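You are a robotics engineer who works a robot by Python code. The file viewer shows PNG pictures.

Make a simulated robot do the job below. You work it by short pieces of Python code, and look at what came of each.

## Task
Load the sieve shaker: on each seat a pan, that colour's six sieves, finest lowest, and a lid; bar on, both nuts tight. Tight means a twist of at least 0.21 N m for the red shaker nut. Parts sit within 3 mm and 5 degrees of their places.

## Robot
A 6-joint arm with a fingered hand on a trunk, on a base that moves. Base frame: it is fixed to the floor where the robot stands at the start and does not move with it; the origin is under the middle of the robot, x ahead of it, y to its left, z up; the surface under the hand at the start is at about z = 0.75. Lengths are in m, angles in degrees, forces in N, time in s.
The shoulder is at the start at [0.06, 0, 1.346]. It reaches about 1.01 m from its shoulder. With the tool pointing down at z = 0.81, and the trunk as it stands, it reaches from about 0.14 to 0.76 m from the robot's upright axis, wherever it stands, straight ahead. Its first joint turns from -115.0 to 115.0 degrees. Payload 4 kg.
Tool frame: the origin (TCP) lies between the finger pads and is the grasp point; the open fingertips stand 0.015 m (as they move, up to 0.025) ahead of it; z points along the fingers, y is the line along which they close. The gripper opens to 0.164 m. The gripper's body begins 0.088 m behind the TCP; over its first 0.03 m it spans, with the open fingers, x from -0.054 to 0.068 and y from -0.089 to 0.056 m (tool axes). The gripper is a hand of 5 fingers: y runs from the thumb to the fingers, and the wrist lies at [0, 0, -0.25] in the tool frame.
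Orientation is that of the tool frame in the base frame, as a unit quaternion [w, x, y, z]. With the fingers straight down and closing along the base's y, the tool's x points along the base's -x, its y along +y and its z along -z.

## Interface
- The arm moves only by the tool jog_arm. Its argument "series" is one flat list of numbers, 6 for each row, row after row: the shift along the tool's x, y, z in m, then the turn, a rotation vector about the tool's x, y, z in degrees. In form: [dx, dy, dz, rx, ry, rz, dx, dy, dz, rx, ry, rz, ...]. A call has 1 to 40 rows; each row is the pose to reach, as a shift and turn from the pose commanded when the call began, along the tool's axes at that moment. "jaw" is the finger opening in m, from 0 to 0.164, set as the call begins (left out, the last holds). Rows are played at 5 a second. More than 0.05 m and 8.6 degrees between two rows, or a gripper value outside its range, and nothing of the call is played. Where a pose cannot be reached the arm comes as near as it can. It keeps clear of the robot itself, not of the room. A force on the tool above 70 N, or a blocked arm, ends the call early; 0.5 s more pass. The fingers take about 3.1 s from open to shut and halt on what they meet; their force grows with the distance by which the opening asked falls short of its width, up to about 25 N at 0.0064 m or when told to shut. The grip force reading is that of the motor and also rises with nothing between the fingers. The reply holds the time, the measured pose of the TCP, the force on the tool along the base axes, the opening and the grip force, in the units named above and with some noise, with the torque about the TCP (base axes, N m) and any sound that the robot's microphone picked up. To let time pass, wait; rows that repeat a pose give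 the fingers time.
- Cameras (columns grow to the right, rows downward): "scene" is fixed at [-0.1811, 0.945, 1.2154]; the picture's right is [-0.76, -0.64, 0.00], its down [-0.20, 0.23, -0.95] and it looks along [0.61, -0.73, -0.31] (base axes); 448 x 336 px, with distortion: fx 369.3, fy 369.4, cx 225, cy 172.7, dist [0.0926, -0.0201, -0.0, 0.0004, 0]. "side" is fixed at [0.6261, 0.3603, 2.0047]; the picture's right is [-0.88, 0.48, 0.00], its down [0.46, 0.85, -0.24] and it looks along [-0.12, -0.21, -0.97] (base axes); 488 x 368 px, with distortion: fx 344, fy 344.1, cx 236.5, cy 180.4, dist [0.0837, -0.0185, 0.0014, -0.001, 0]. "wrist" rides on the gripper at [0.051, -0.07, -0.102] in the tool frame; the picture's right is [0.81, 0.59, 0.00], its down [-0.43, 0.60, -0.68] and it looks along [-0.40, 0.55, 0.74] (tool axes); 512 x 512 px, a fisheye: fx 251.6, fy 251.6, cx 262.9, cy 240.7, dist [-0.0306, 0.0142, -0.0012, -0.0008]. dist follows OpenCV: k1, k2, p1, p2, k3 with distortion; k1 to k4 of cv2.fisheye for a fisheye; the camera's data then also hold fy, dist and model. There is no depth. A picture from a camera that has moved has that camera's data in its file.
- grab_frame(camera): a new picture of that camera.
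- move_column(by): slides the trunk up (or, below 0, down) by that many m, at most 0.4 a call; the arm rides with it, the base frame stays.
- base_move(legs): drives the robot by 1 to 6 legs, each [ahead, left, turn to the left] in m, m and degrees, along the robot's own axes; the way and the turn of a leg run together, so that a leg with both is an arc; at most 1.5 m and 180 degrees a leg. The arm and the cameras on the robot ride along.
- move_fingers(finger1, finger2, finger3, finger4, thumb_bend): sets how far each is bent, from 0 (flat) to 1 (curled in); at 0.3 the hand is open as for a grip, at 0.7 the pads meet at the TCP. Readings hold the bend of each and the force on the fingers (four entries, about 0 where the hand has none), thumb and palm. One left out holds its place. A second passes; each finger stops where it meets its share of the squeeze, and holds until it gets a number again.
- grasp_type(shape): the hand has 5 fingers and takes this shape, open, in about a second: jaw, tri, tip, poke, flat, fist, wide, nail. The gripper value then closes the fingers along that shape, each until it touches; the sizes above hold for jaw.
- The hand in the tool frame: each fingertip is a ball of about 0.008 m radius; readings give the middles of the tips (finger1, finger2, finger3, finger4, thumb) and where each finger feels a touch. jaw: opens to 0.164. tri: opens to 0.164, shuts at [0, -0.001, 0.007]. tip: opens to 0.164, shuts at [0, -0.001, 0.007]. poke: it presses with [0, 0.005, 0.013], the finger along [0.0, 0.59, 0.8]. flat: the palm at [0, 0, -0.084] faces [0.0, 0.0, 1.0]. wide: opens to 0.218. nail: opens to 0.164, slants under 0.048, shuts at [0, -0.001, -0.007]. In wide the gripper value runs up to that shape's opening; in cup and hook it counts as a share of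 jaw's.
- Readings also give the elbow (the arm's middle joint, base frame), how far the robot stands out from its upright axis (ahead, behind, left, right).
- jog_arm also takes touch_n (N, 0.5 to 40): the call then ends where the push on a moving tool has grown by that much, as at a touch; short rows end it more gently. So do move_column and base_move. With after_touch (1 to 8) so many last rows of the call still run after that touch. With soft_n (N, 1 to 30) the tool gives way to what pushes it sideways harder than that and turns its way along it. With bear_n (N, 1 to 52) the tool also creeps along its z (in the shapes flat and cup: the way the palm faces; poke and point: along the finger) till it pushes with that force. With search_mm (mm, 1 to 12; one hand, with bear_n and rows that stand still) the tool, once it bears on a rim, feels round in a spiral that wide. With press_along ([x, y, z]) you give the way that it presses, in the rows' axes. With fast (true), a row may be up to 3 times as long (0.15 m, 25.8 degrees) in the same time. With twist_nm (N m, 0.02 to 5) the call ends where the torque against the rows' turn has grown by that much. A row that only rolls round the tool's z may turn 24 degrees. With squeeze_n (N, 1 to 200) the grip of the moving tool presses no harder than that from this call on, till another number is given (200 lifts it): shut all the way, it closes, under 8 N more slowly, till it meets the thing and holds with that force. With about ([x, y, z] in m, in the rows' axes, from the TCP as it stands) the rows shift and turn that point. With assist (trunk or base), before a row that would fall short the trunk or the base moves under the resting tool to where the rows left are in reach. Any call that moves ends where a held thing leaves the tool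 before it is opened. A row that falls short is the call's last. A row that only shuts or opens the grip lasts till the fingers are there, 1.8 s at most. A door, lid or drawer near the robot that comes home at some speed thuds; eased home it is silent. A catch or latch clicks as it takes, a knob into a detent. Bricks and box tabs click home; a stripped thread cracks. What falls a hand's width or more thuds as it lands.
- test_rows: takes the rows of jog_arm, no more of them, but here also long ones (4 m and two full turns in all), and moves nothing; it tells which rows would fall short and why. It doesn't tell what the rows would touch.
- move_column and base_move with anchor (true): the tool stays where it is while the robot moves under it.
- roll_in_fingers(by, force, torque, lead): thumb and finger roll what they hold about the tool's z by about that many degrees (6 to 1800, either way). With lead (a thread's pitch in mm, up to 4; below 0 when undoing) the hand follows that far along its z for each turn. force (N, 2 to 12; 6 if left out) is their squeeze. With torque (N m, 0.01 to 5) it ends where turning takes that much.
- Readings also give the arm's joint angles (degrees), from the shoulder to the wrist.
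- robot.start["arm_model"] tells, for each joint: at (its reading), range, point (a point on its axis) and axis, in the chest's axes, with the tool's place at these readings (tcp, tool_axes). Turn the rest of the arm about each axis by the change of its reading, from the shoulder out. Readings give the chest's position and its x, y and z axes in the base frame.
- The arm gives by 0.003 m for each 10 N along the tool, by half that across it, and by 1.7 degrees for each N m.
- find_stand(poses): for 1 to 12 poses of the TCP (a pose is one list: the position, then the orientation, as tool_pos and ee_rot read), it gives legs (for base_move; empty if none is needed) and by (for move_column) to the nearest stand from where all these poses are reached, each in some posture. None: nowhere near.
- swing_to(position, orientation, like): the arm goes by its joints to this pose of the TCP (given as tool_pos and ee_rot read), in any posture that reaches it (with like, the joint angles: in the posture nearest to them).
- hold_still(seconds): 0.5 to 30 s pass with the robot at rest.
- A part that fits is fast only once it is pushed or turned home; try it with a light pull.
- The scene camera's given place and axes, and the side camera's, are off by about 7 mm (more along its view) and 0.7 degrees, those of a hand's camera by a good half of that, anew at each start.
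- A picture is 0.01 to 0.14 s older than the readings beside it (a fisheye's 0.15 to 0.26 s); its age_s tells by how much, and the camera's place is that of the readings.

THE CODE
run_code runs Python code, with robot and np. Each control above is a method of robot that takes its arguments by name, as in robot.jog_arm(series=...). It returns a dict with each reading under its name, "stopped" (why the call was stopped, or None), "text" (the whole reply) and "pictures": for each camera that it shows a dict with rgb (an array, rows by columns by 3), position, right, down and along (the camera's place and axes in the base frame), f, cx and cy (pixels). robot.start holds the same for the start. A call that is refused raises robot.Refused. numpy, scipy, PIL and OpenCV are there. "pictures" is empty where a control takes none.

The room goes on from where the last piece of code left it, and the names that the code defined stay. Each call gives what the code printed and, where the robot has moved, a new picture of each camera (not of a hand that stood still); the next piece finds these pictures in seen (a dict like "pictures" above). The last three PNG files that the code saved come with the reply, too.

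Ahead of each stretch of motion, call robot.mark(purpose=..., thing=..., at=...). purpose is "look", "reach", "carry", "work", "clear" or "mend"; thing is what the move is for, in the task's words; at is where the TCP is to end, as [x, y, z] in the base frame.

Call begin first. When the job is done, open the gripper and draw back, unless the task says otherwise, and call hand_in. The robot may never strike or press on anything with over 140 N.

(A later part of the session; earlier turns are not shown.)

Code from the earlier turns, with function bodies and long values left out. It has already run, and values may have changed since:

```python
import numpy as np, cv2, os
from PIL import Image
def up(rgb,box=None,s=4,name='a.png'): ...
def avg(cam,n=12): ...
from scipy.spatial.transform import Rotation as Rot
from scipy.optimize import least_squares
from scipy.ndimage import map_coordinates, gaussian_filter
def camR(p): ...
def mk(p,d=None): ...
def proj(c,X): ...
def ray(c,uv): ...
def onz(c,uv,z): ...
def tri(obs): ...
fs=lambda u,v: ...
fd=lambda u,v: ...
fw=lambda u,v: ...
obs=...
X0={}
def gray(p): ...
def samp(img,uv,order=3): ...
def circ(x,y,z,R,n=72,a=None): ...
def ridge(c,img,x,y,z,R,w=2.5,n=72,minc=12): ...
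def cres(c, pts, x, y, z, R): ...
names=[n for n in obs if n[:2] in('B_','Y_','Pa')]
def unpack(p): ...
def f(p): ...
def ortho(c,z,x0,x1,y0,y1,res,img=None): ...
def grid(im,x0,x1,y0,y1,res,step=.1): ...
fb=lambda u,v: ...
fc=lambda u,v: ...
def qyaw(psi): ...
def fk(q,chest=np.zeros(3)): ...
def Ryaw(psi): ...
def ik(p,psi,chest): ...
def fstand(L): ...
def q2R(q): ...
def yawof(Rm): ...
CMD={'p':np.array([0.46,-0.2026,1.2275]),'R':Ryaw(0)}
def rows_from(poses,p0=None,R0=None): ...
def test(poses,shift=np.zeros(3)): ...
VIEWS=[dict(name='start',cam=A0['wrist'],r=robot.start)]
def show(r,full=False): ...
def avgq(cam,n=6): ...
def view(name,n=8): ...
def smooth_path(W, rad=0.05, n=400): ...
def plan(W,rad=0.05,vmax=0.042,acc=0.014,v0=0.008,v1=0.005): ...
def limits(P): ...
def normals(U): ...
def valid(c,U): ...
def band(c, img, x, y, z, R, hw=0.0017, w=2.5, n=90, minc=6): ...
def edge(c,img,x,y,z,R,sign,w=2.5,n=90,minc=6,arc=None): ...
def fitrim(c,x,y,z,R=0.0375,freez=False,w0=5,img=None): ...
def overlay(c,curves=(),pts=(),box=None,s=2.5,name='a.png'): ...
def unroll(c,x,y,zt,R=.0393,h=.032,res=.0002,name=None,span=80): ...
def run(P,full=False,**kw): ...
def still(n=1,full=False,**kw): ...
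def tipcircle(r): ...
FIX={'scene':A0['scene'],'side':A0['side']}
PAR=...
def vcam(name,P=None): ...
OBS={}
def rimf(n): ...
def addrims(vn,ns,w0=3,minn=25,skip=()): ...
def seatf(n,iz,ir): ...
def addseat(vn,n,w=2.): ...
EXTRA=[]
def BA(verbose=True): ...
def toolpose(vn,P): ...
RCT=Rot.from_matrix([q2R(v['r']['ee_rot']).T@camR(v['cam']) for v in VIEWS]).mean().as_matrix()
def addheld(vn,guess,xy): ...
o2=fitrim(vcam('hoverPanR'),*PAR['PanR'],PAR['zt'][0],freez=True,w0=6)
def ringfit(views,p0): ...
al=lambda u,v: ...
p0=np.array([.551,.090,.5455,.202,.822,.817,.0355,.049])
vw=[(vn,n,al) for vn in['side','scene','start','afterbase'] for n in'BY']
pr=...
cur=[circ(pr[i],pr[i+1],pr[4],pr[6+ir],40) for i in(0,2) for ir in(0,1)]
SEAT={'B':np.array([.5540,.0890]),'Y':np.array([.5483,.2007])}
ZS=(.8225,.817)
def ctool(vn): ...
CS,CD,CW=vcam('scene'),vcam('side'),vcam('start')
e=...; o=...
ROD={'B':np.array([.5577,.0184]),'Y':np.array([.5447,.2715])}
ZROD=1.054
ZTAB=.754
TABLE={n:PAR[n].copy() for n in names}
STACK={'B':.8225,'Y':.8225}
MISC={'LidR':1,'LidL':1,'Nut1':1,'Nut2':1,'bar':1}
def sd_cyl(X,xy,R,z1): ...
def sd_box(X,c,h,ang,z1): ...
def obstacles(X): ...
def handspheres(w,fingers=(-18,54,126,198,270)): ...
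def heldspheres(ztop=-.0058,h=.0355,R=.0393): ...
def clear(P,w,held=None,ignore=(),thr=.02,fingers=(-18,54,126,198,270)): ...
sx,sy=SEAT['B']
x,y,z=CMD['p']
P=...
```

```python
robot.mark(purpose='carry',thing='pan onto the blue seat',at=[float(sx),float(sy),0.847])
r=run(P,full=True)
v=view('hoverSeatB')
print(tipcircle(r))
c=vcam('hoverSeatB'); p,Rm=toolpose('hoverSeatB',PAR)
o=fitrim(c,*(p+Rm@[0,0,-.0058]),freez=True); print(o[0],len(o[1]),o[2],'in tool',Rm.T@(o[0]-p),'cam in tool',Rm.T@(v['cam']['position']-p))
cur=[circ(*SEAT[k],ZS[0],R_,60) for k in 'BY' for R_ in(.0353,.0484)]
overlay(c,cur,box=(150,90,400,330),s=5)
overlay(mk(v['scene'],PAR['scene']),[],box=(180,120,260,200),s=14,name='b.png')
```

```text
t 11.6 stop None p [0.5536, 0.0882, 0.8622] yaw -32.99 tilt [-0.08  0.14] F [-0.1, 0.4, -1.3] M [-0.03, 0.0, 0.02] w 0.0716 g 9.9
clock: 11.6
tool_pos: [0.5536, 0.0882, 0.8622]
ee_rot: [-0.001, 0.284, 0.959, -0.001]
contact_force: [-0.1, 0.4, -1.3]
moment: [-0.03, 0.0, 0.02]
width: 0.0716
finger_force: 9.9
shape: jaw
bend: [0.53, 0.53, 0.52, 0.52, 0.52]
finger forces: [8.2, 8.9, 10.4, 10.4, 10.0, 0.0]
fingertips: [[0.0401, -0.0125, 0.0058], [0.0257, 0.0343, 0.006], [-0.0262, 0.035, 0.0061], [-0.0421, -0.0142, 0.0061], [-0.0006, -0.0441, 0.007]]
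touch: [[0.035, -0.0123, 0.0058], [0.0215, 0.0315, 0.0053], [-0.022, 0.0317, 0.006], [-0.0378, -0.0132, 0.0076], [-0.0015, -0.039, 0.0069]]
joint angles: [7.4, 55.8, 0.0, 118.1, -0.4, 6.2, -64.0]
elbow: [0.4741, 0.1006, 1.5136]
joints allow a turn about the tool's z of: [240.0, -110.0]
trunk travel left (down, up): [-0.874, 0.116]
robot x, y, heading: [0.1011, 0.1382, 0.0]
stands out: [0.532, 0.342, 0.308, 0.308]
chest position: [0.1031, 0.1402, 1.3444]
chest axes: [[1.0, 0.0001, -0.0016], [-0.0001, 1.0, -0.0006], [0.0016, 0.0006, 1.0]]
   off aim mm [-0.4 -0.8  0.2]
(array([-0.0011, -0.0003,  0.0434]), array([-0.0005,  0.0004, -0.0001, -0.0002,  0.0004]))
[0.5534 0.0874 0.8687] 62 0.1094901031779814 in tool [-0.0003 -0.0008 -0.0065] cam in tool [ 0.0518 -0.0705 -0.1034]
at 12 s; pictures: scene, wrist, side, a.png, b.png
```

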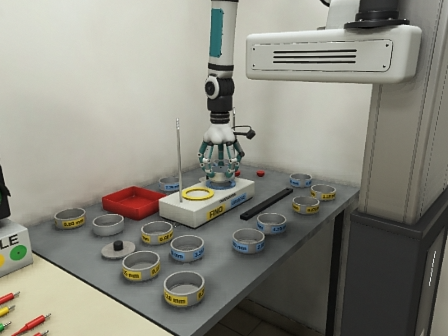

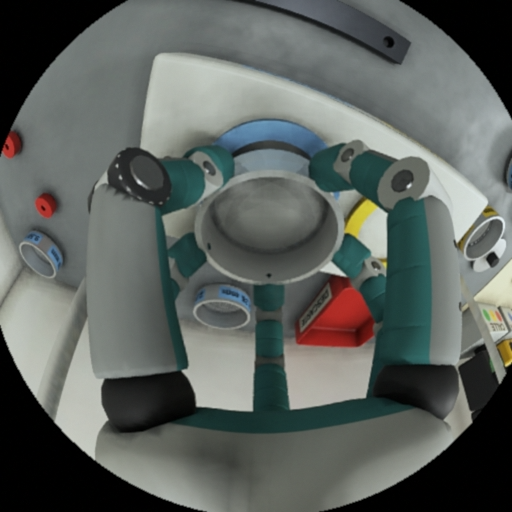

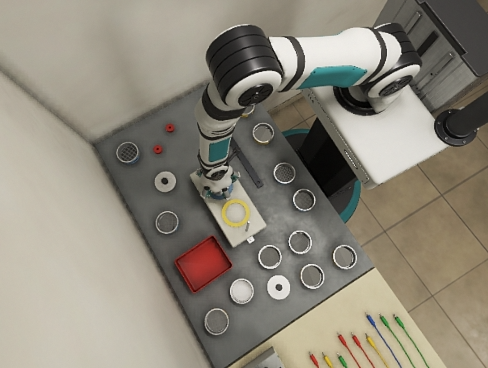

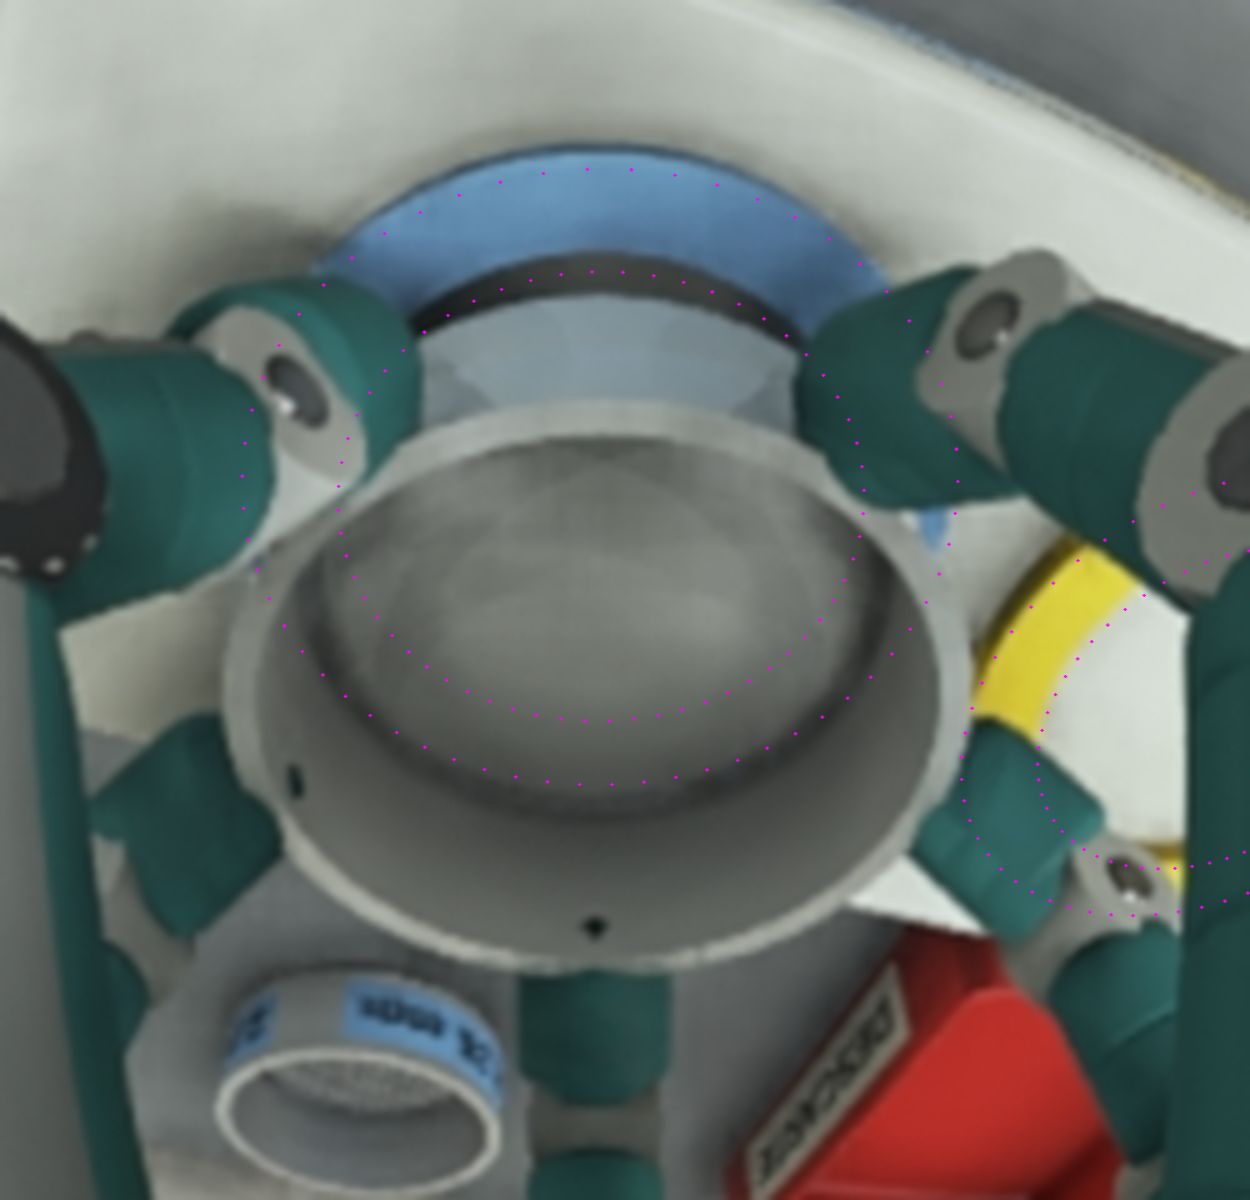

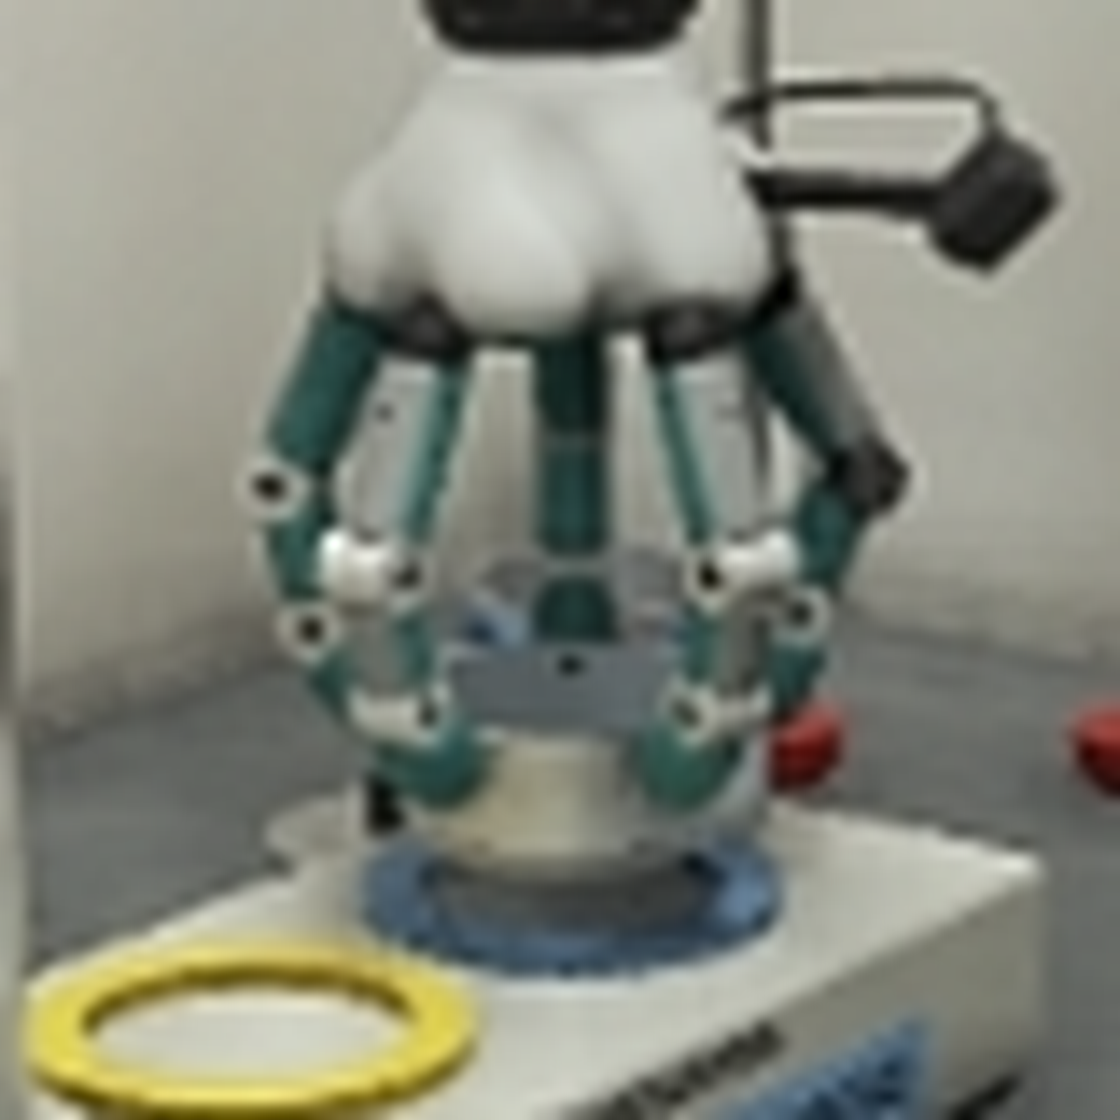

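```python
# pseudo observations of the seats from the far views (from the render fit)
PAR['SeatB']=SEAT['B'].copy(); PAR['SeatY']=SEAT['Y'].copy(); PAR['zs']=np.array([.8225,.817]); PAR['rs']=np.array([.0353,.0484])
for vn in['side','scene','start','afterbase']:
    c=vcam(vn)
    for n in'BY':
        p1=pr.copy(); i=0 if n=='B' else 2
        for ir in(0,1): OBS[vn,'Seat%s0%d'%(n,ir)]=(proj(c,circ(*SEAT[n],ZS[0],PAR['rs'][ir],16)),seatf('Seat'+n,0,ir),.7)
MOUNT=np.array([.0510,-.0700,-.102])
def basepose(v):
    if 'p0' not in v:
        R1=q2R(v['r']['ee_rot']); R2=camR(v['cam'])@RCT.T; Rm=Rot.from_matrix([R1,R2]).mean().as_matrix()
        v['p0']=(np.array(v['r']['tool_pos'])+np.array(v['cam']['position'])-Rm@MOUNT)/2; v['R0']=Rm
    return v['p0'],v['R0']
VD=lambda vn:[v for v in VIEWS if v['name']==vn][-1]
def toolpose(vn,P=None):
    P=PAR if P is None else P
    p,Rm=basepose(VD(vn))
    if 'v_'+vn in P: d=P['v_'+vn]; p=p+d[:3]; Rm=Rot.from_rotvec(d[3:]).as_matrix()@Rm
    return p,Rm
def vcam(name,P=None):
    P=PAR if P is None else P
    if name in FIX: return mk(FIX[name],P[name])
    c=dict(VD(name)['cam']); p,Rm=toolpose(name,P); d=P['he']
    c['C']=p+Rm@(MOUNT+RCT@d[:3]); c['R']=Rm@RCT@Rot.from_rotvec(d[3:]).as_matrix(); return c
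for v in VIEWS:
    R1=q2R(v['r']['ee_rot']); R2=camR(v['cam'])@RCT.T
    print(v['name'],((np.array(v['r']['tool_pos'])-(np.array(v['cam']['position'])-R2@MOUNT))*1e3).round(1),Rot.from_matrix(R1@R2.T).as_rotvec(degrees=True).round(2))
vn='hoverSeatB'; c=vcam(vn); F=c['f32']
imgB=gaussian_filter(F[...,2],.5); imgG=gaussian_filter(F[...,1],.5); img0=gaussian_filter(gray(c),.5)
a0=np.arctan2(c['C'][1]-SEAT['B'][1],c['C'][0]-SEAT['B'][0])
e1=edge(c,imgB,*SEAT['B']+[-.002,0],ZS[0],.0353,1,w=5,arc=(a0,.62),n=180); e2=edge(c,imgB,*SEAT['B']+[-.002,0],ZS[0],.0484,-1,w=5,arc=(a0,.55),n=180)
OBS[vn,'SeatB00']=(e1,seatf('SeatB',0,0),.5); OBS[vn,'SeatB01']=(e2,seatf('SeatB',0,1),.7)
e3=edge(c,imgB,*SEAT['Y']+[-.002,0],ZS[0],.0353,-1,w=4,n=180); e3=e3[(e3[:,1]>210)&(e3[:,1]<234)&(e3[:,0]<378)]
e4=edge(c,imgG,*SEAT['Y']+[-.002,0],ZS[0],.0484,-1,w=4,n=180); e4=e4[(e4[:,1]>200)&(e4[:,1]<230)&(e4[:,0]<368)]
OBS[vn,'SeatY00']=(e3,seatf('SeatY',0,0),.5); OBS[vn,'SeatY01']=(e4,seatf('SeatY',0,1),.7)
addrims(vn,['B_e','B_b','Y_c'],w0=4)
addheld(vn,o[0],np.array([-.0006,0.]))
BA()
c=vcam(vn); print('held - seat',(PAR['held_'+vn][:2]-PAR['SeatB'])*1e3, 'held z - ring',PAR['held_'+vn][2]-PAR['zs'][0], 'tool',toolpose(vn)[0])
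cur=[circ(*PAR['Seat'+k],PAR['zs'][0],R_,60) for k in 'BY' for R_ in PAR['rs']]
overlay(c,cur,[e1,e2,e3,e4],box=(150,90,400,330),s=5)
Image.fromarray(np.hstack([np.vstack([unroll(c,*PAR[n],PAR['zt'][0],name=n) for n in l]) for l in(['B_e','B_b'],['Y_c','B_f'])])).save('b.png')
```

```text
start [-0.5 -1.3 -0.1] [-0.01  0.1   0.04]
afterbase [-0.7 -2.4  0.1] [-0.11 -0.11  0.03]
hoverPanR [-1.9  0.2  0.7] [ 0.06  0.05 -0.06]
gripPanR [ 0.  -0.9 -0. ] [ 0.04 -0.11 -0.01]
hoverSeatB [ 1.  -0.  -1.4] [ 0.08 -0.03 -0.17]
hoverSeatB B_e [-0.8 -2.4] 90 0.1
hoverSeatB B_b [-1.7 -2.9] 90 0.1
hoverSeatB Y_c [-0.7 -1. ] 80 0.1
he [-4.2  0.7  0.5] [ 0.29  0.15 -0.11] [0.3 1.4 1.5]
scene [ 2.3 -1.7 13.4] [0.1  0.15 0.29] [2.2 2.1 1.6]
side [-1.1  1.5  1.4] [-0.07 -0.05  0.22] [1.9 1.8 2.3]
zt [0.7901] [2.1]
R [0.0374] [0.]
B_a [ 0.4336 -0.2157] [0.5 0.4]
Y_a [ 0.3161 -0.1526] [0.5 0.5]
Y_b [ 0.3081 -0.0204] [0.5 0.5]
B_b [ 0.7856 -0.1937] [0.6 0.6]
PanR [ 0.5511 -0.0991] [0.4 0.3]
B_c [0.3177 0.1527] [0.6 0.6]
B_d [0.3072 0.2718] [0.7 0.7]
B_e [0.772  0.1088] [0.5 0.6]
B_f [0.3972 0.3921] [0.9 0.7]
Y_c [0.5142 0.3851] [0.8 0.7]
Y_d [0.2897 0.5062] [1.1 0.9]
Y_e [0.4203 0.5076] [1.1 0.8]
PanL [0.6522 0.4358] [0.9 0.7]
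Y_f [0.7689 0.4775] [1.  0.9]
v_start [ 0.   0.2 -0.4] [-0.05  0.01  0.01] [0.4 0.4 0.4]
v_gripPanR [ 0.1 -0.1  0.2] [ 0.01 -0.04 -0.04] [0.4 0.4 0.4]
v_afterbase [-1.2 -1.   0.6] [0.04 0.08 0.01] [0.4 0.3 0.4]
v_hoverPanR [ 0.6  0.4 -0.5] [-0.04  0.03 -0.04] [0.3 0.3 0.3]
held_gripPanR [ 0.5499 -0.0943  0.7902] [0.5 0.5 2.1]
SeatB [0.5529 0.0888] [0.4 0.4]
SeatY [0.5472 0.2003] [0.6 0.5]
zs [    0.8229 -1146.1575] [2.1 0. ]
rs [0.0356 0.048 ] [0.1 0.1]
held_hoverSeatB [0.5541 0.0887 0.8685] [0.4 0.4 2.1]
v_hoverSeatB [0.4 0.7 0. ] [-0.02 -0.02  0.1 ] [0.4 0.3 0.3]
{}
held - seat [ 1.2872 -0.0659] held z - ring 0.045506029084883104 tool [0.5535 0.0889 0.863 ]
at 12 s; pictures: a.png, b.png
```

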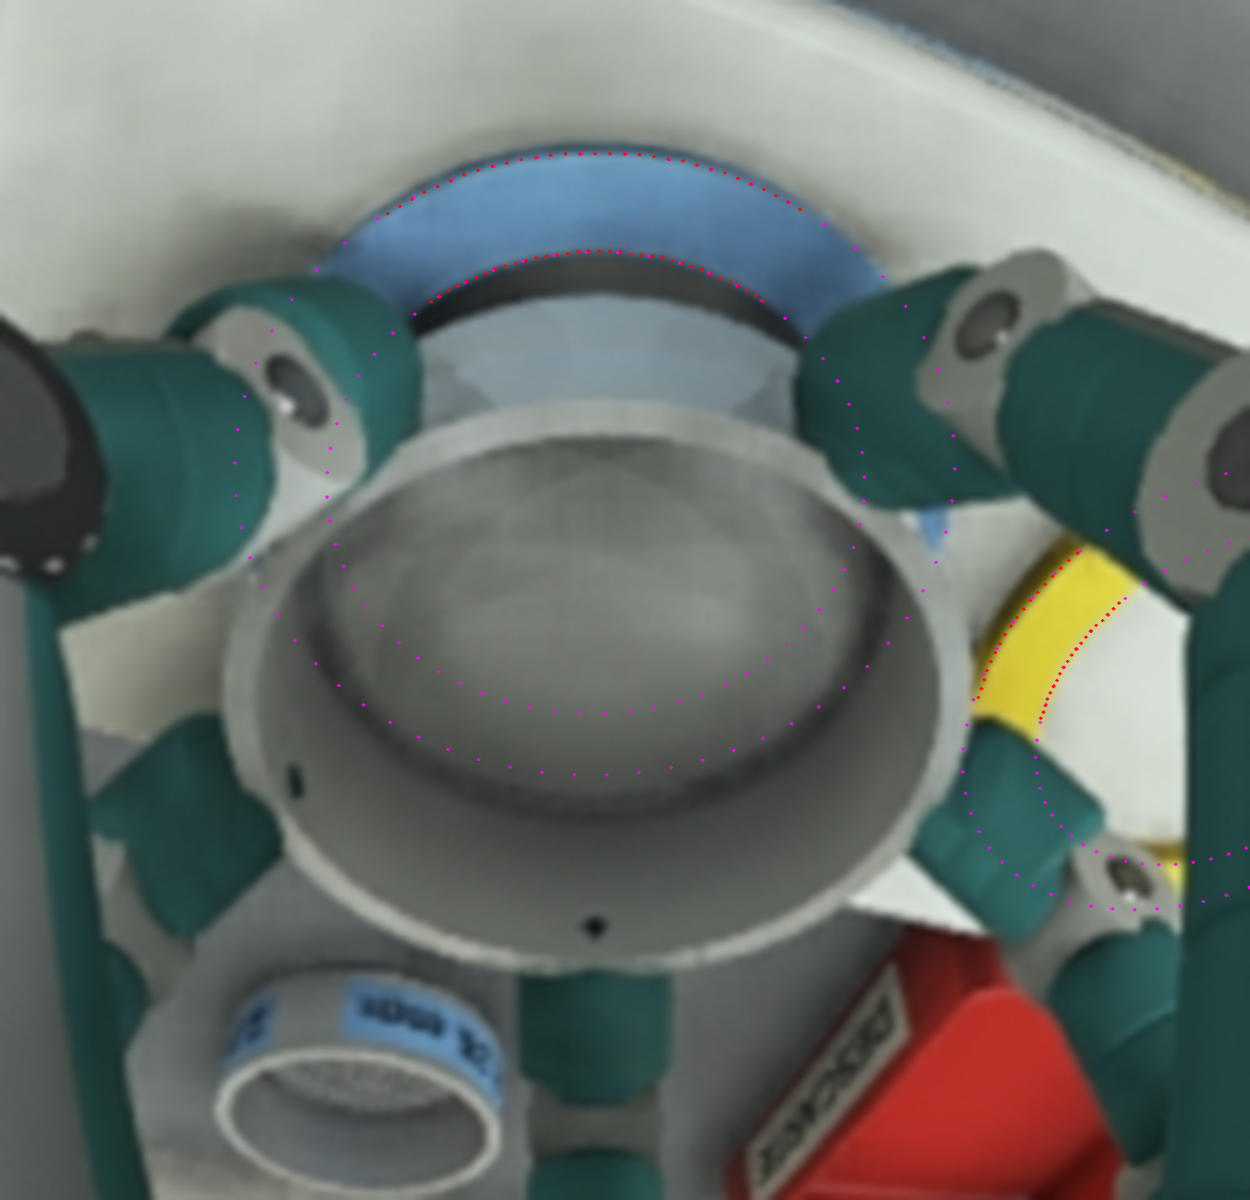

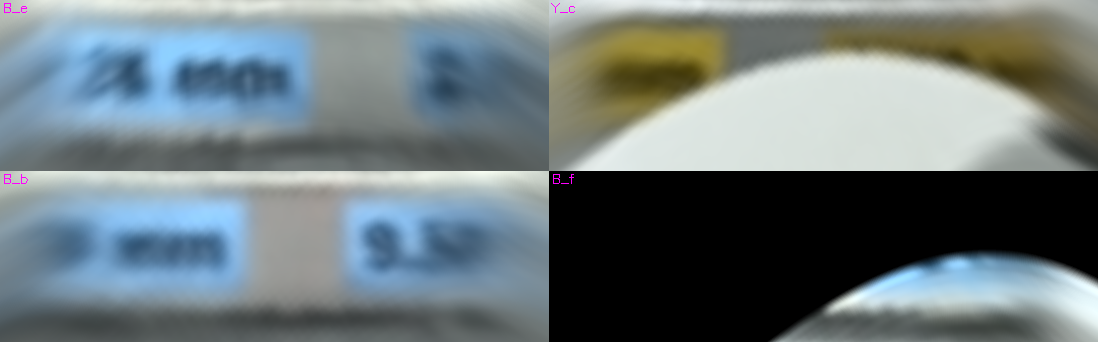

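```python
PAR['zs'][1]=.817; EXTRA.append(lambda P:np.array([(P['zs'][0]-P['zs'][1]-.0057)/.001]))
def lower(dxy,dzs,touch=3,**kw):
    p=CMD['p'].copy(); psi=yawof(CMD['R'])
    P=np.array([[p[0]+dxy[0],p[1]+dxy[1],p[2]-dz,psi] for dz in dzs])
    r=run(P,touch_n=touch,**kw); print('   went',((np.array(r['tool_pos'])-p)*1e3).round(1)); return r
r=lower([-.0013,0.0001],[.003,.006,.009,.0115,.0135,.015,.0165,.018,.0195,.021],full=True)
v=view('setPanB'); c=vcam('setPanB'); p,Rm=toolpose('setPanB')
o=fitrim(c,*(p+Rm@[0,0,-.0058]),freez=True); print(o[0],len(o[1]),o[2],'in tool',Rm.T@(o[0]-p))
cur=[circ(*PAR['Seat'+k],PAR['zs'][0],R_,60) for k in 'BY' for R_ in PAR['rs']]
overlay(c,cur,[o[1]],box=(150,90,400,330),s=5)
overlay(mk(v['scene'],PAR['scene']),[],box=(180,130,260,200),s=14,name='b.png')
```

```text
t 14.3 stop stopped in row 10: the force on the tool changed by as much as was asked; the commanded pose now lies on the row's line, as far along as the tool got p [0.5526, 0.0884, 0.8439] yaw -32.99 tilt [0. 0.] F [-0.7, -0.3, 0.7] M [0.03, -0.03, -0.01] w 0.0715 g 9.4
clock: 14.3
tool_pos: [0.5526, 0.0884, 0.8439]
ee_rot: [0.0, 0.284, 0.959, 0.0]
contact_force: [-0.7, -0.3, 0.7]
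moment: [0.03, -0.03, -0.01]
width: 0.0715
finger_force: 9.4
shape: jaw
bend: [0.53, 0.53, 0.52, 0.52, 0.52]
finger forces: [8.5, 8.9, 10.3, 10.2, 9.9, 0.0]
fingertips: [[0.0401, -0.0125, 0.0058], [0.0257, 0.0343, 0.006], [-0.0263, 0.0362, 0.0075], [-0.0416, -0.0139, 0.0055], [-0.0006, -0.0441, 0.007]]
touch: [[0.0355, -0.0123, 0.0061], [0.0207, 0.032, 0.0064], [-0.0228, 0.0321, 0.0071], [-0.0375, -0.0119, 0.0052], [-0.0014, -0.0392, 0.0069]]
joint angles: [7.4, 58.8, 0.0, 116.5, -0.6, 4.7, -64.0]
elbow: [0.4815, 0.0972, 1.495]
joints allow a turn about the tool's z of: [240.0, -110.0]
trunk travel left (down, up): [-0.874, 0.116]
robot x, y, heading: [0.1011, 0.1382, 0.0]
stands out: [0.531, 0.342, 0.308, 0.308]
chest position: [0.1031, 0.1402, 1.3444]
chest axes: [[1.0, 0.0, -0.0016], [0.0, 1.0, -0.0006], [0.0016, 0.0006, 1.0]]
stopped in row 10: the force on the tool changed by as much as was asked; the commanded pose now lies on the row's line, as far along as the tool got
   off aim mm [0.3 0.1 2.7]
   went [ -1.    0.2 -18.3]
[0.5539 0.0888 0.8491] 61 0.10349277221802244 in tool [-0.0006  0.0006 -0.0051]
at 14 s; pictures: scene, wrist, side, a.png, b.png
```

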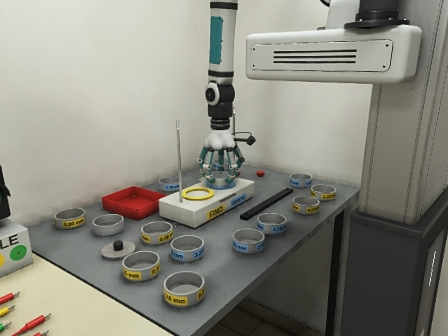

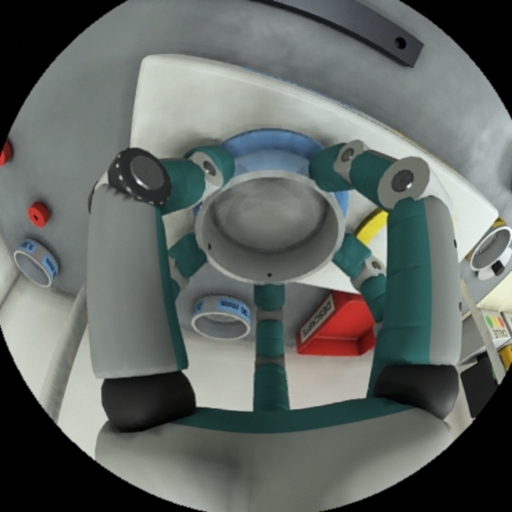

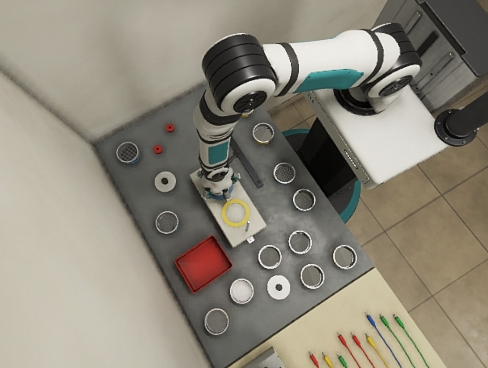

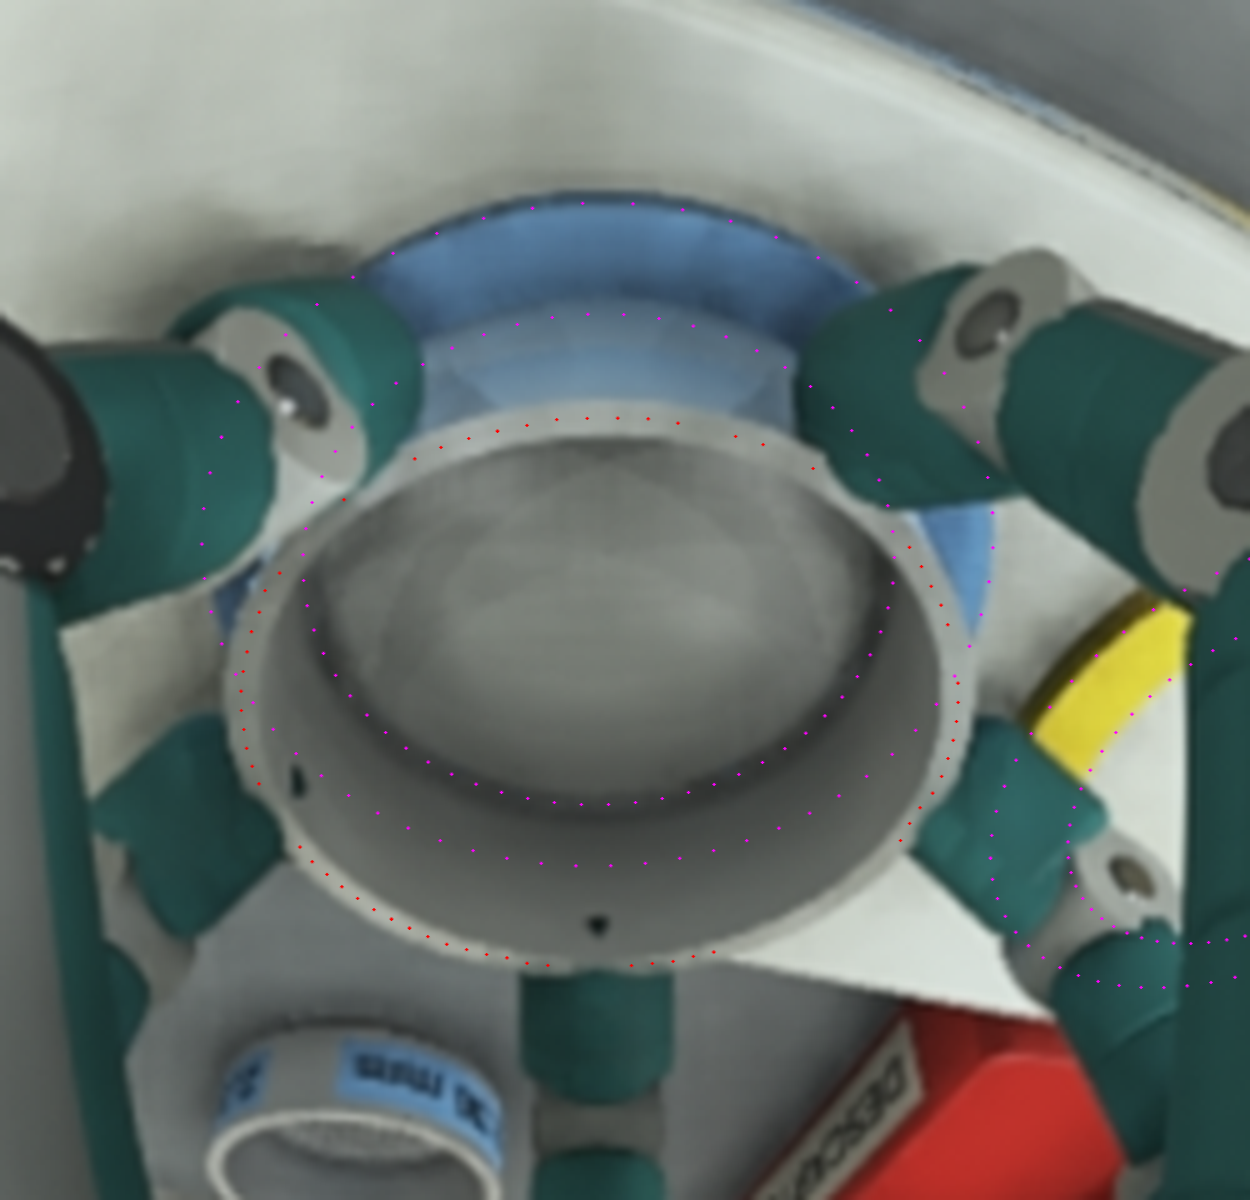

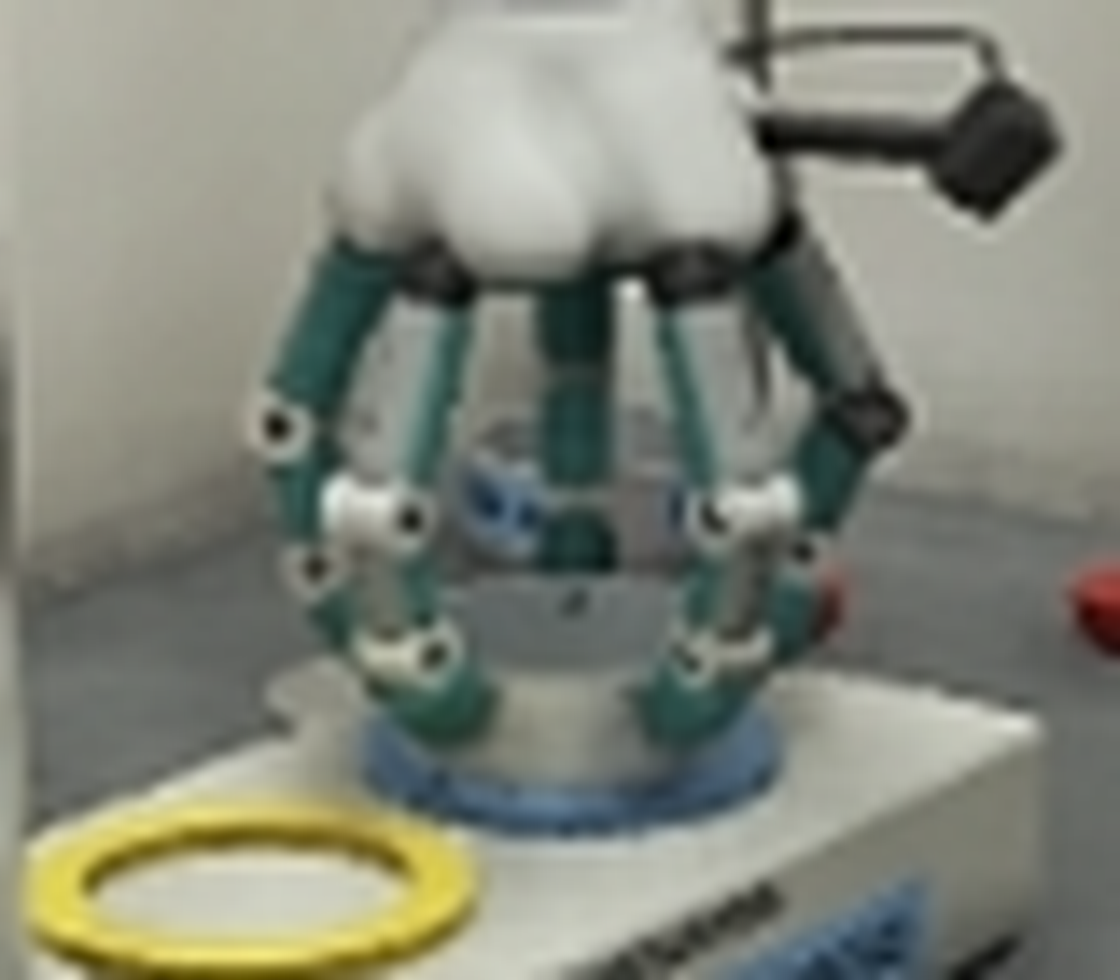

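```python
SEAT={k:PAR['Seat'+k].copy() for k in'BY'}
ROD={'B':np.array([.5567,.0184]),'Y':np.array([.5437,.2712])}; ZTAB=.757
TABLE={n:PAR[n].copy() for n in TABLE}
STACK['B']=.8499
def heldspheres(ztop=-.0058,h=.033,R=.0393):
    return np.array([[(R-.002)*np.cos(a),(R-.002)*np.sin(a),z,.002] for a in np.arange(0,6.28,.1) for z in(ztop+.002,ztop+h/2,ztop+h-.002)])
WO=.094
def release(thing,rise=.032,w=WO,n=3):
    x,y,z=CMD['p']; psi=yawof(CMD['R'])
    robot.mark(purpose='clear',thing=thing,at=[float(x),float(y),float(z+rise)])
    P=np.array([[x,y,z,psi]]*n+[[x,y,z+rise*f,psi] for f in(.2,.55,1.)])
    return run(P,jaw=w)
release('pan on the blue seat')
x,y,z=CMD['p']
P=plan([[x-.015,y+.03,.895,-33],[.435,.2,.89,-33],[.43,.3,.865,-33],[.45,.36,.85,-33]],rad=[.02,.07,.04])
print(limits(P),clear(P,WO))
```

```text
t 17.1 stop None p [0.5533, 0.0881, 0.8763] yaw -32.99 tilt [0.03 0.11] F [-0.6, -0.3, 0.6] M [-0.03, -0.04, -0.03] w 0.0932 g 0.1
   off aim mm [ 0.7 -0.3  0.4]
rows 10 J4 121..136 J6 -7..7 J7 -63..-20 err 0.0002 {'hand:rodB': (9.5, 0.0), 'hand:stackB': (15.4, 0.0)}
at 17 s; pictures: scene, wrist, side
```

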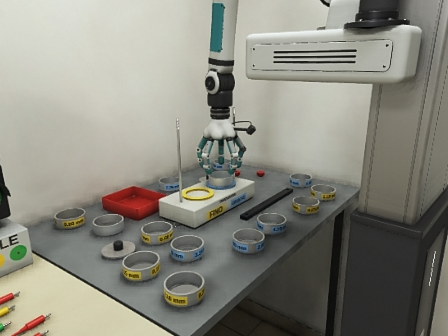

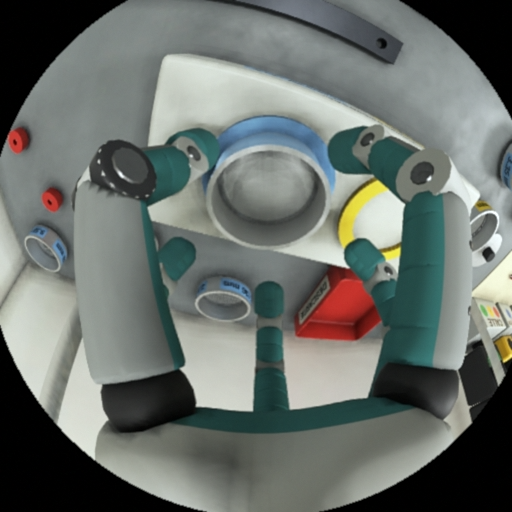

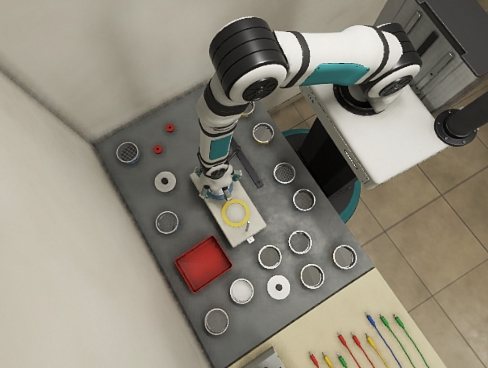

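```python
v=view('relPanB')
robot.mark(purpose='reach',thing='second pan',at=[*map(float,PAR['PanL']),0.785])
r=run(P)
v=view('passYc',12); c=vcam('passYc')
addrims('passYc',['Y_c','B_f','Y_e','PanL','Y_f'],w0=5)
overlay(c,[circ(*PAR[n],PAR['zt'][0],.0375,24) for n in['Y_c','B_f','Y_e','PanL','Y_f']])
Image.fromarray(np.hstack([np.vstack([unroll(c,*PAR[n],PAR['zt'][0],name=n) for n in l]) for l in(['Y_c','Y_e'],['Y_f','B_f'])])).save('b.png')
```

```text
t 20.0 stop None p [0.4502, 0.3606, 0.8496] yaw -32.99 tilt [-0.08  0.14] F [-0.3, -0.1, -0.5] M [0.02, -0.01, 0.01] w 0.0933 g 0.1
   off aim mm [ 0.2  0.6 -0.4]
passYc PanL [-0.6 -2. ] 60 0.2
at 20 s; pictures: scene, wrist, side, a.png, b.png
```

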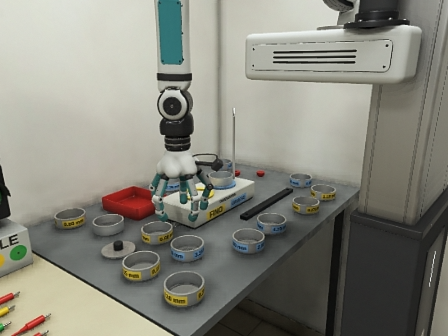

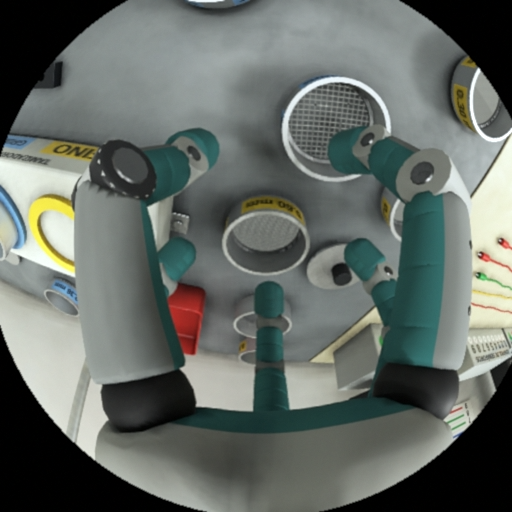

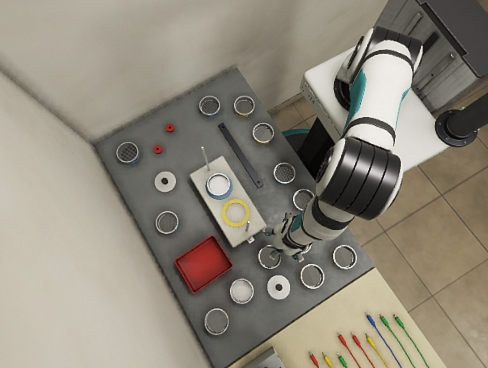

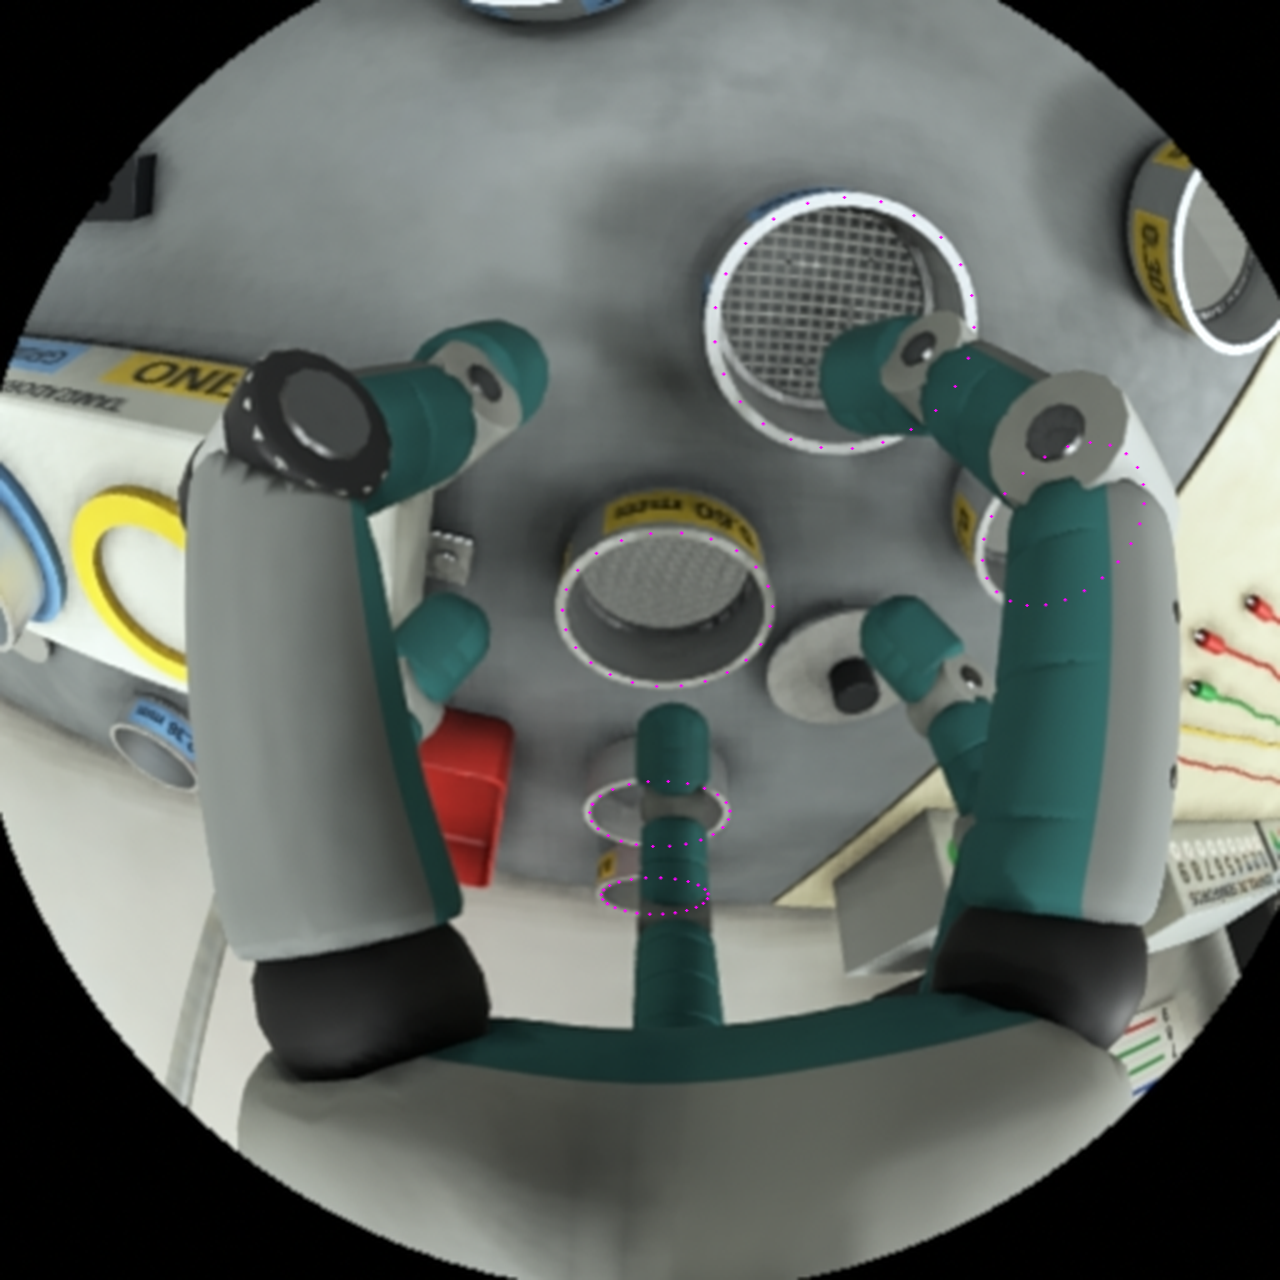

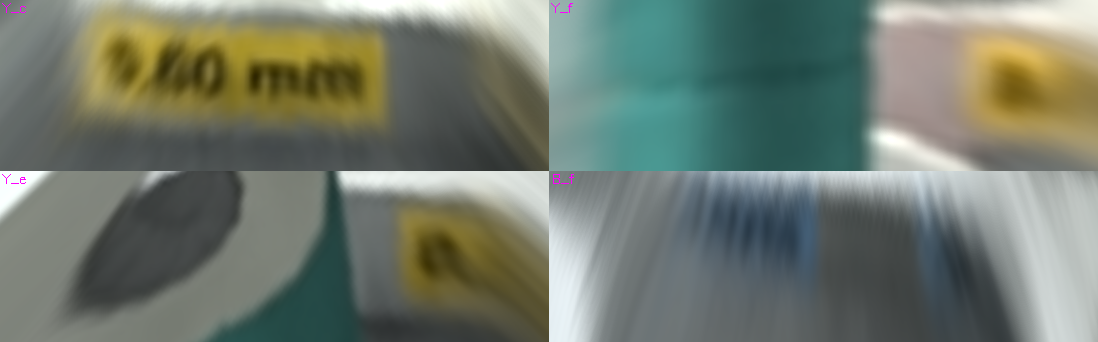

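```python
def fingermask(c):
    F=cv2.GaussianBlur(c['f32'],(0,0),1); m=((F[...,1]-F[...,0])>14)&((F[...,1]-F[...,2])>-4)&((F[...,1]-F[...,0])>.25*F[...,1])
    return cv2.dilate(m.astype(np.uint8),np.ones((7,7),np.uint8))>0
def fitrim(c,x,y,z,R=None,freez=False,w0=5,img=None):
    R=PAR['R'][0] if R is None else R
    img=gaussian_filter(gray(c),.5) if img is None else img
    if 'mask' not in c and c['model']=='fisheye': c['mask']=fingermask(c)
    for it,w in enumerate([w0,max(2,w0*.7),max(2,w0/2),1.5,1.2]):
        pts=band(c,img,x,y,z,R,w=w)
        if len(pts)<14: return None
        if freez and it>0:
            s=least_squares(lambda p:cres(c,pts,*p,R),[x,y,z],loss='cauchy',f_scale=.4,x_scale=1e-3); x,y,z=s.x
        else:
            s=least_squares(lambda p:cres(c,pts,*p,z,R),[x,y],loss='soft_l1' if it==0 else 'cauchy',f_scale=.5,x_scale=1e-3); x,y=s.x
    return np.array([x,y,z]),pts[abs(s.fun)<.8],np.median(abs(s.fun))
def addrims(vn,ns,w0=5,minn=25,freez=True):
    c=vcam(vn); img=gaussian_filter(gray(c),.5); out=[]
    for n in ns:
        o=fitrim(c,*PAR[n],PAR['zt'][0],w0=w0,img=img,freez=freez)
        if o is None: print(vn,n,'none'); continue
        d=(o[0]-[*PAR[n],PAR['zt'][0]])*1e3; ok=len(o[1])>=minn and o[2]<.2 and abs(d).max()<9
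        print(vn,n,d.round(1),len(o[1]),round(o[2],2),ok)
        if ok: OBS[vn,n]=(o[1],rimf(n),.5); out.append(o[1])
    return out
def addtop(vn,key,guess,w0=5):
    c=vcam(vn); o=fitrim(c,*(PAR[key] if key in PAR else guess),freez=True,w0=w0)
    print(vn,key,o[0],len(o[1]),round(o[2],2))
    if key not in PAR: PAR[key]=o[0].copy()
    OBS[vn,key]=(o[1],lambda P:(*P[key],P['R'][0]),.5); return o
def addring(vn,k,w=4):
    c=vcam(vn); c['mask']=fingermask(c); F=c['f32']; x,y=PAR['Seat'+k]; a0=np.arctan2(c['C'][1]-y,c['C'][0]-x); out=[]
    ch=gaussian_filter(F[...,2] if k=='Y' else F[...,0],.5); lu=gaussian_filter(F[...,1] if k=='Y' else F[...,2],.5)
    for tag,ir,a,img,sg in[('a',1,a0+np.pi,ch,1),('b',1,a0,lu,-1),('c',0,a0,ch,-1),('d',0,a0+np.pi,lu,1)]:
        pts=edge(c,img,x,y,PAR['zs'][0],PAR['rs'][ir],sg,w=w,arc=(a,1.25),minc=18,n=120)
        if len(pts):
            # keep only points beside the ring's own colour
            Q=onz(c,pts,PAR['zs'][0]); an=np.arctan2(Q[:,1]-y,Q[:,0]-x); col=np.stack([samp(F[...,j],proj(c,circ(x,y,PAR['zs'][0],.042,a=an)),1) for j in range(3)],1)
            good=(col[:,0]-col[:,2]>60) if k=='Y' else (col[:,2]-col[:,0]>35); pts=pts[good]
        if len(pts)>6: OBS[vn,'Seat'+k+tag]=(pts,seatf('Seat'+k,0,ir),.7); out.append(pts)
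    return out
o1=addrims('passYc',['Y_c','B_f','Y_d','PanL'],w0=6)+addring('passYc','Y')
o2=addrims('relPanB',['B_e','B_b'])+addring('relPanB','Y'); o2.append(addtop('relPanB','topB0',[*SEAT['B'],.85])[1])
addrims('setPanB',['B_e','B_b']); addtop('setPanB','topB0',None)
BA()
overlay(vcam('passYc'),[circ(*PAR[n],PAR['zt'][0],.0375,24) for n in['Y_c','B_f','Y_e','PanL','Y_f','Y_d']],o1)
overlay(vcam('relPanB'),[circ(*PAR['Seat'+k],PAR['zs'][0],R_,40) for k in 'BY' for R_ in PAR['rs']],o2,name='b.png')
```

```text
passYc Y_c [ 0.4 -0.8 -0.6] 90 0.09 True
passYc B_f [ 0.7 -0.4 -0.5] 73 0.1 True
passYc Y_d [ 1.  -1.2  0.6] 33 0.1 True
passYc PanL [ 1.1 -1.4 -1.1] 54 0.09 True
relPanB B_e [ 1.1  0.2 -0.8] 90 0.09 True
relPanB B_b [ 1.1 -0.7 -1.7] 90 0.01 True
relPanB topB0 [0.554  0.0891 0.8498] 71 0.1
setPanB B_e [ 0.2 -0.1 -0.5] 85 0.08 True
setPanB B_b [ 1.4 -1.4 -2.1] 89 0.1 True
setPanB topB0 [0.5536 0.0887 0.8495] 48 0.1
he [-4.1  0.8  0.4] [ 0.27  0.09 -0.16] [0.3 1.4 1.5]
scene [ 1.5 -1.9 14.4] [0.1  0.19 0.31] [1.4 2.  1.3]
side [-1.7  1.8  2. ] [-0.06 -0.04  0.26] [1.8 1.7 2.2]
zt [0.7902] [2.1]
R [0.0373] [0.]
B_a [ 0.4337 -0.2157] [0.4 0.4]
Y_a [ 0.3163 -0.1525] [0.4 0.4]
Y_b [ 0.3084 -0.0204] [0.4 0.4]
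B_b [ 0.7857 -0.194 ] [0.5 0.5]
PanR [ 0.5512 -0.0992] [0.3 0.3]
B_c [0.3181 0.1527] [0.4 0.4]
B_d [0.3077 0.2716] [0.5 0.5]
B_e [0.7722 0.1085] [0.4 0.4]
B_f [0.3979 0.3919] [0.5 0.5]
Y_c [0.5146 0.3848] [0.5 0.4]
Y_d [0.2903 0.5059] [0.6 0.6]
Y_e [0.4209 0.5072] [0.6 0.6]
PanL [0.6527 0.4352] [0.5 0.5]
Y_f [0.7694 0.477 ] [0.6 0.6]
v_start [ 0.   0.3 -0.6] [-0.04  0.07 -0.03] [0.4 0.3 0.4]
v_gripPanR [ 0.2 -0.2  0.1] [ 0.03 -0.03 -0.07] [0.4 0.4 0.3]
v_afterbase [-1.2 -1.   0.5] [ 0.05  0.13 -0.03] [0.4 0.3 0.3]
v_hoverPanR [ 0.7  0.4 -0.6] [-0.03  0.03 -0.06] [0.3 0.3 0.2]
held_gripPanR [ 0.55   -0.0945  0.7904] [0.5 0.5 2.1]
SeatB [0.5531 0.0887] [0.3 0.3]
SeatY [0.5477 0.2004] [0.4 0.4]
zs [0.8228 0.8171] [2.1 2.3]
rs [0.0355 0.0479] [0.1 0.1]
held_hoverSeatB [0.5544 0.0887 0.8685] [0.3 0.3 2.1]
v_hoverSeatB [ 0.6  0.6 -0.1] [0.03 0.02 0.06] [0.2 0.2 0.2]
topB0 [0.5537 0.0886 0.8499] [0.3 0.3 2.1]
v_passYc [-0.2  0.5  0.5] [-0.03 -0.05  0.11] [0.4 0.4 0.2]
v_setPanB [ 0.1 -0.   0.2] [-0.1  -0.02  0.02] [0.3 0.2 0.3]
v_relPanB [-0.4 -0.4 -0.1] [-0.05 -0.06  0.05] [0.3 0.2 0.3]
{}
at 20 s; pictures: a.png, b.png
```

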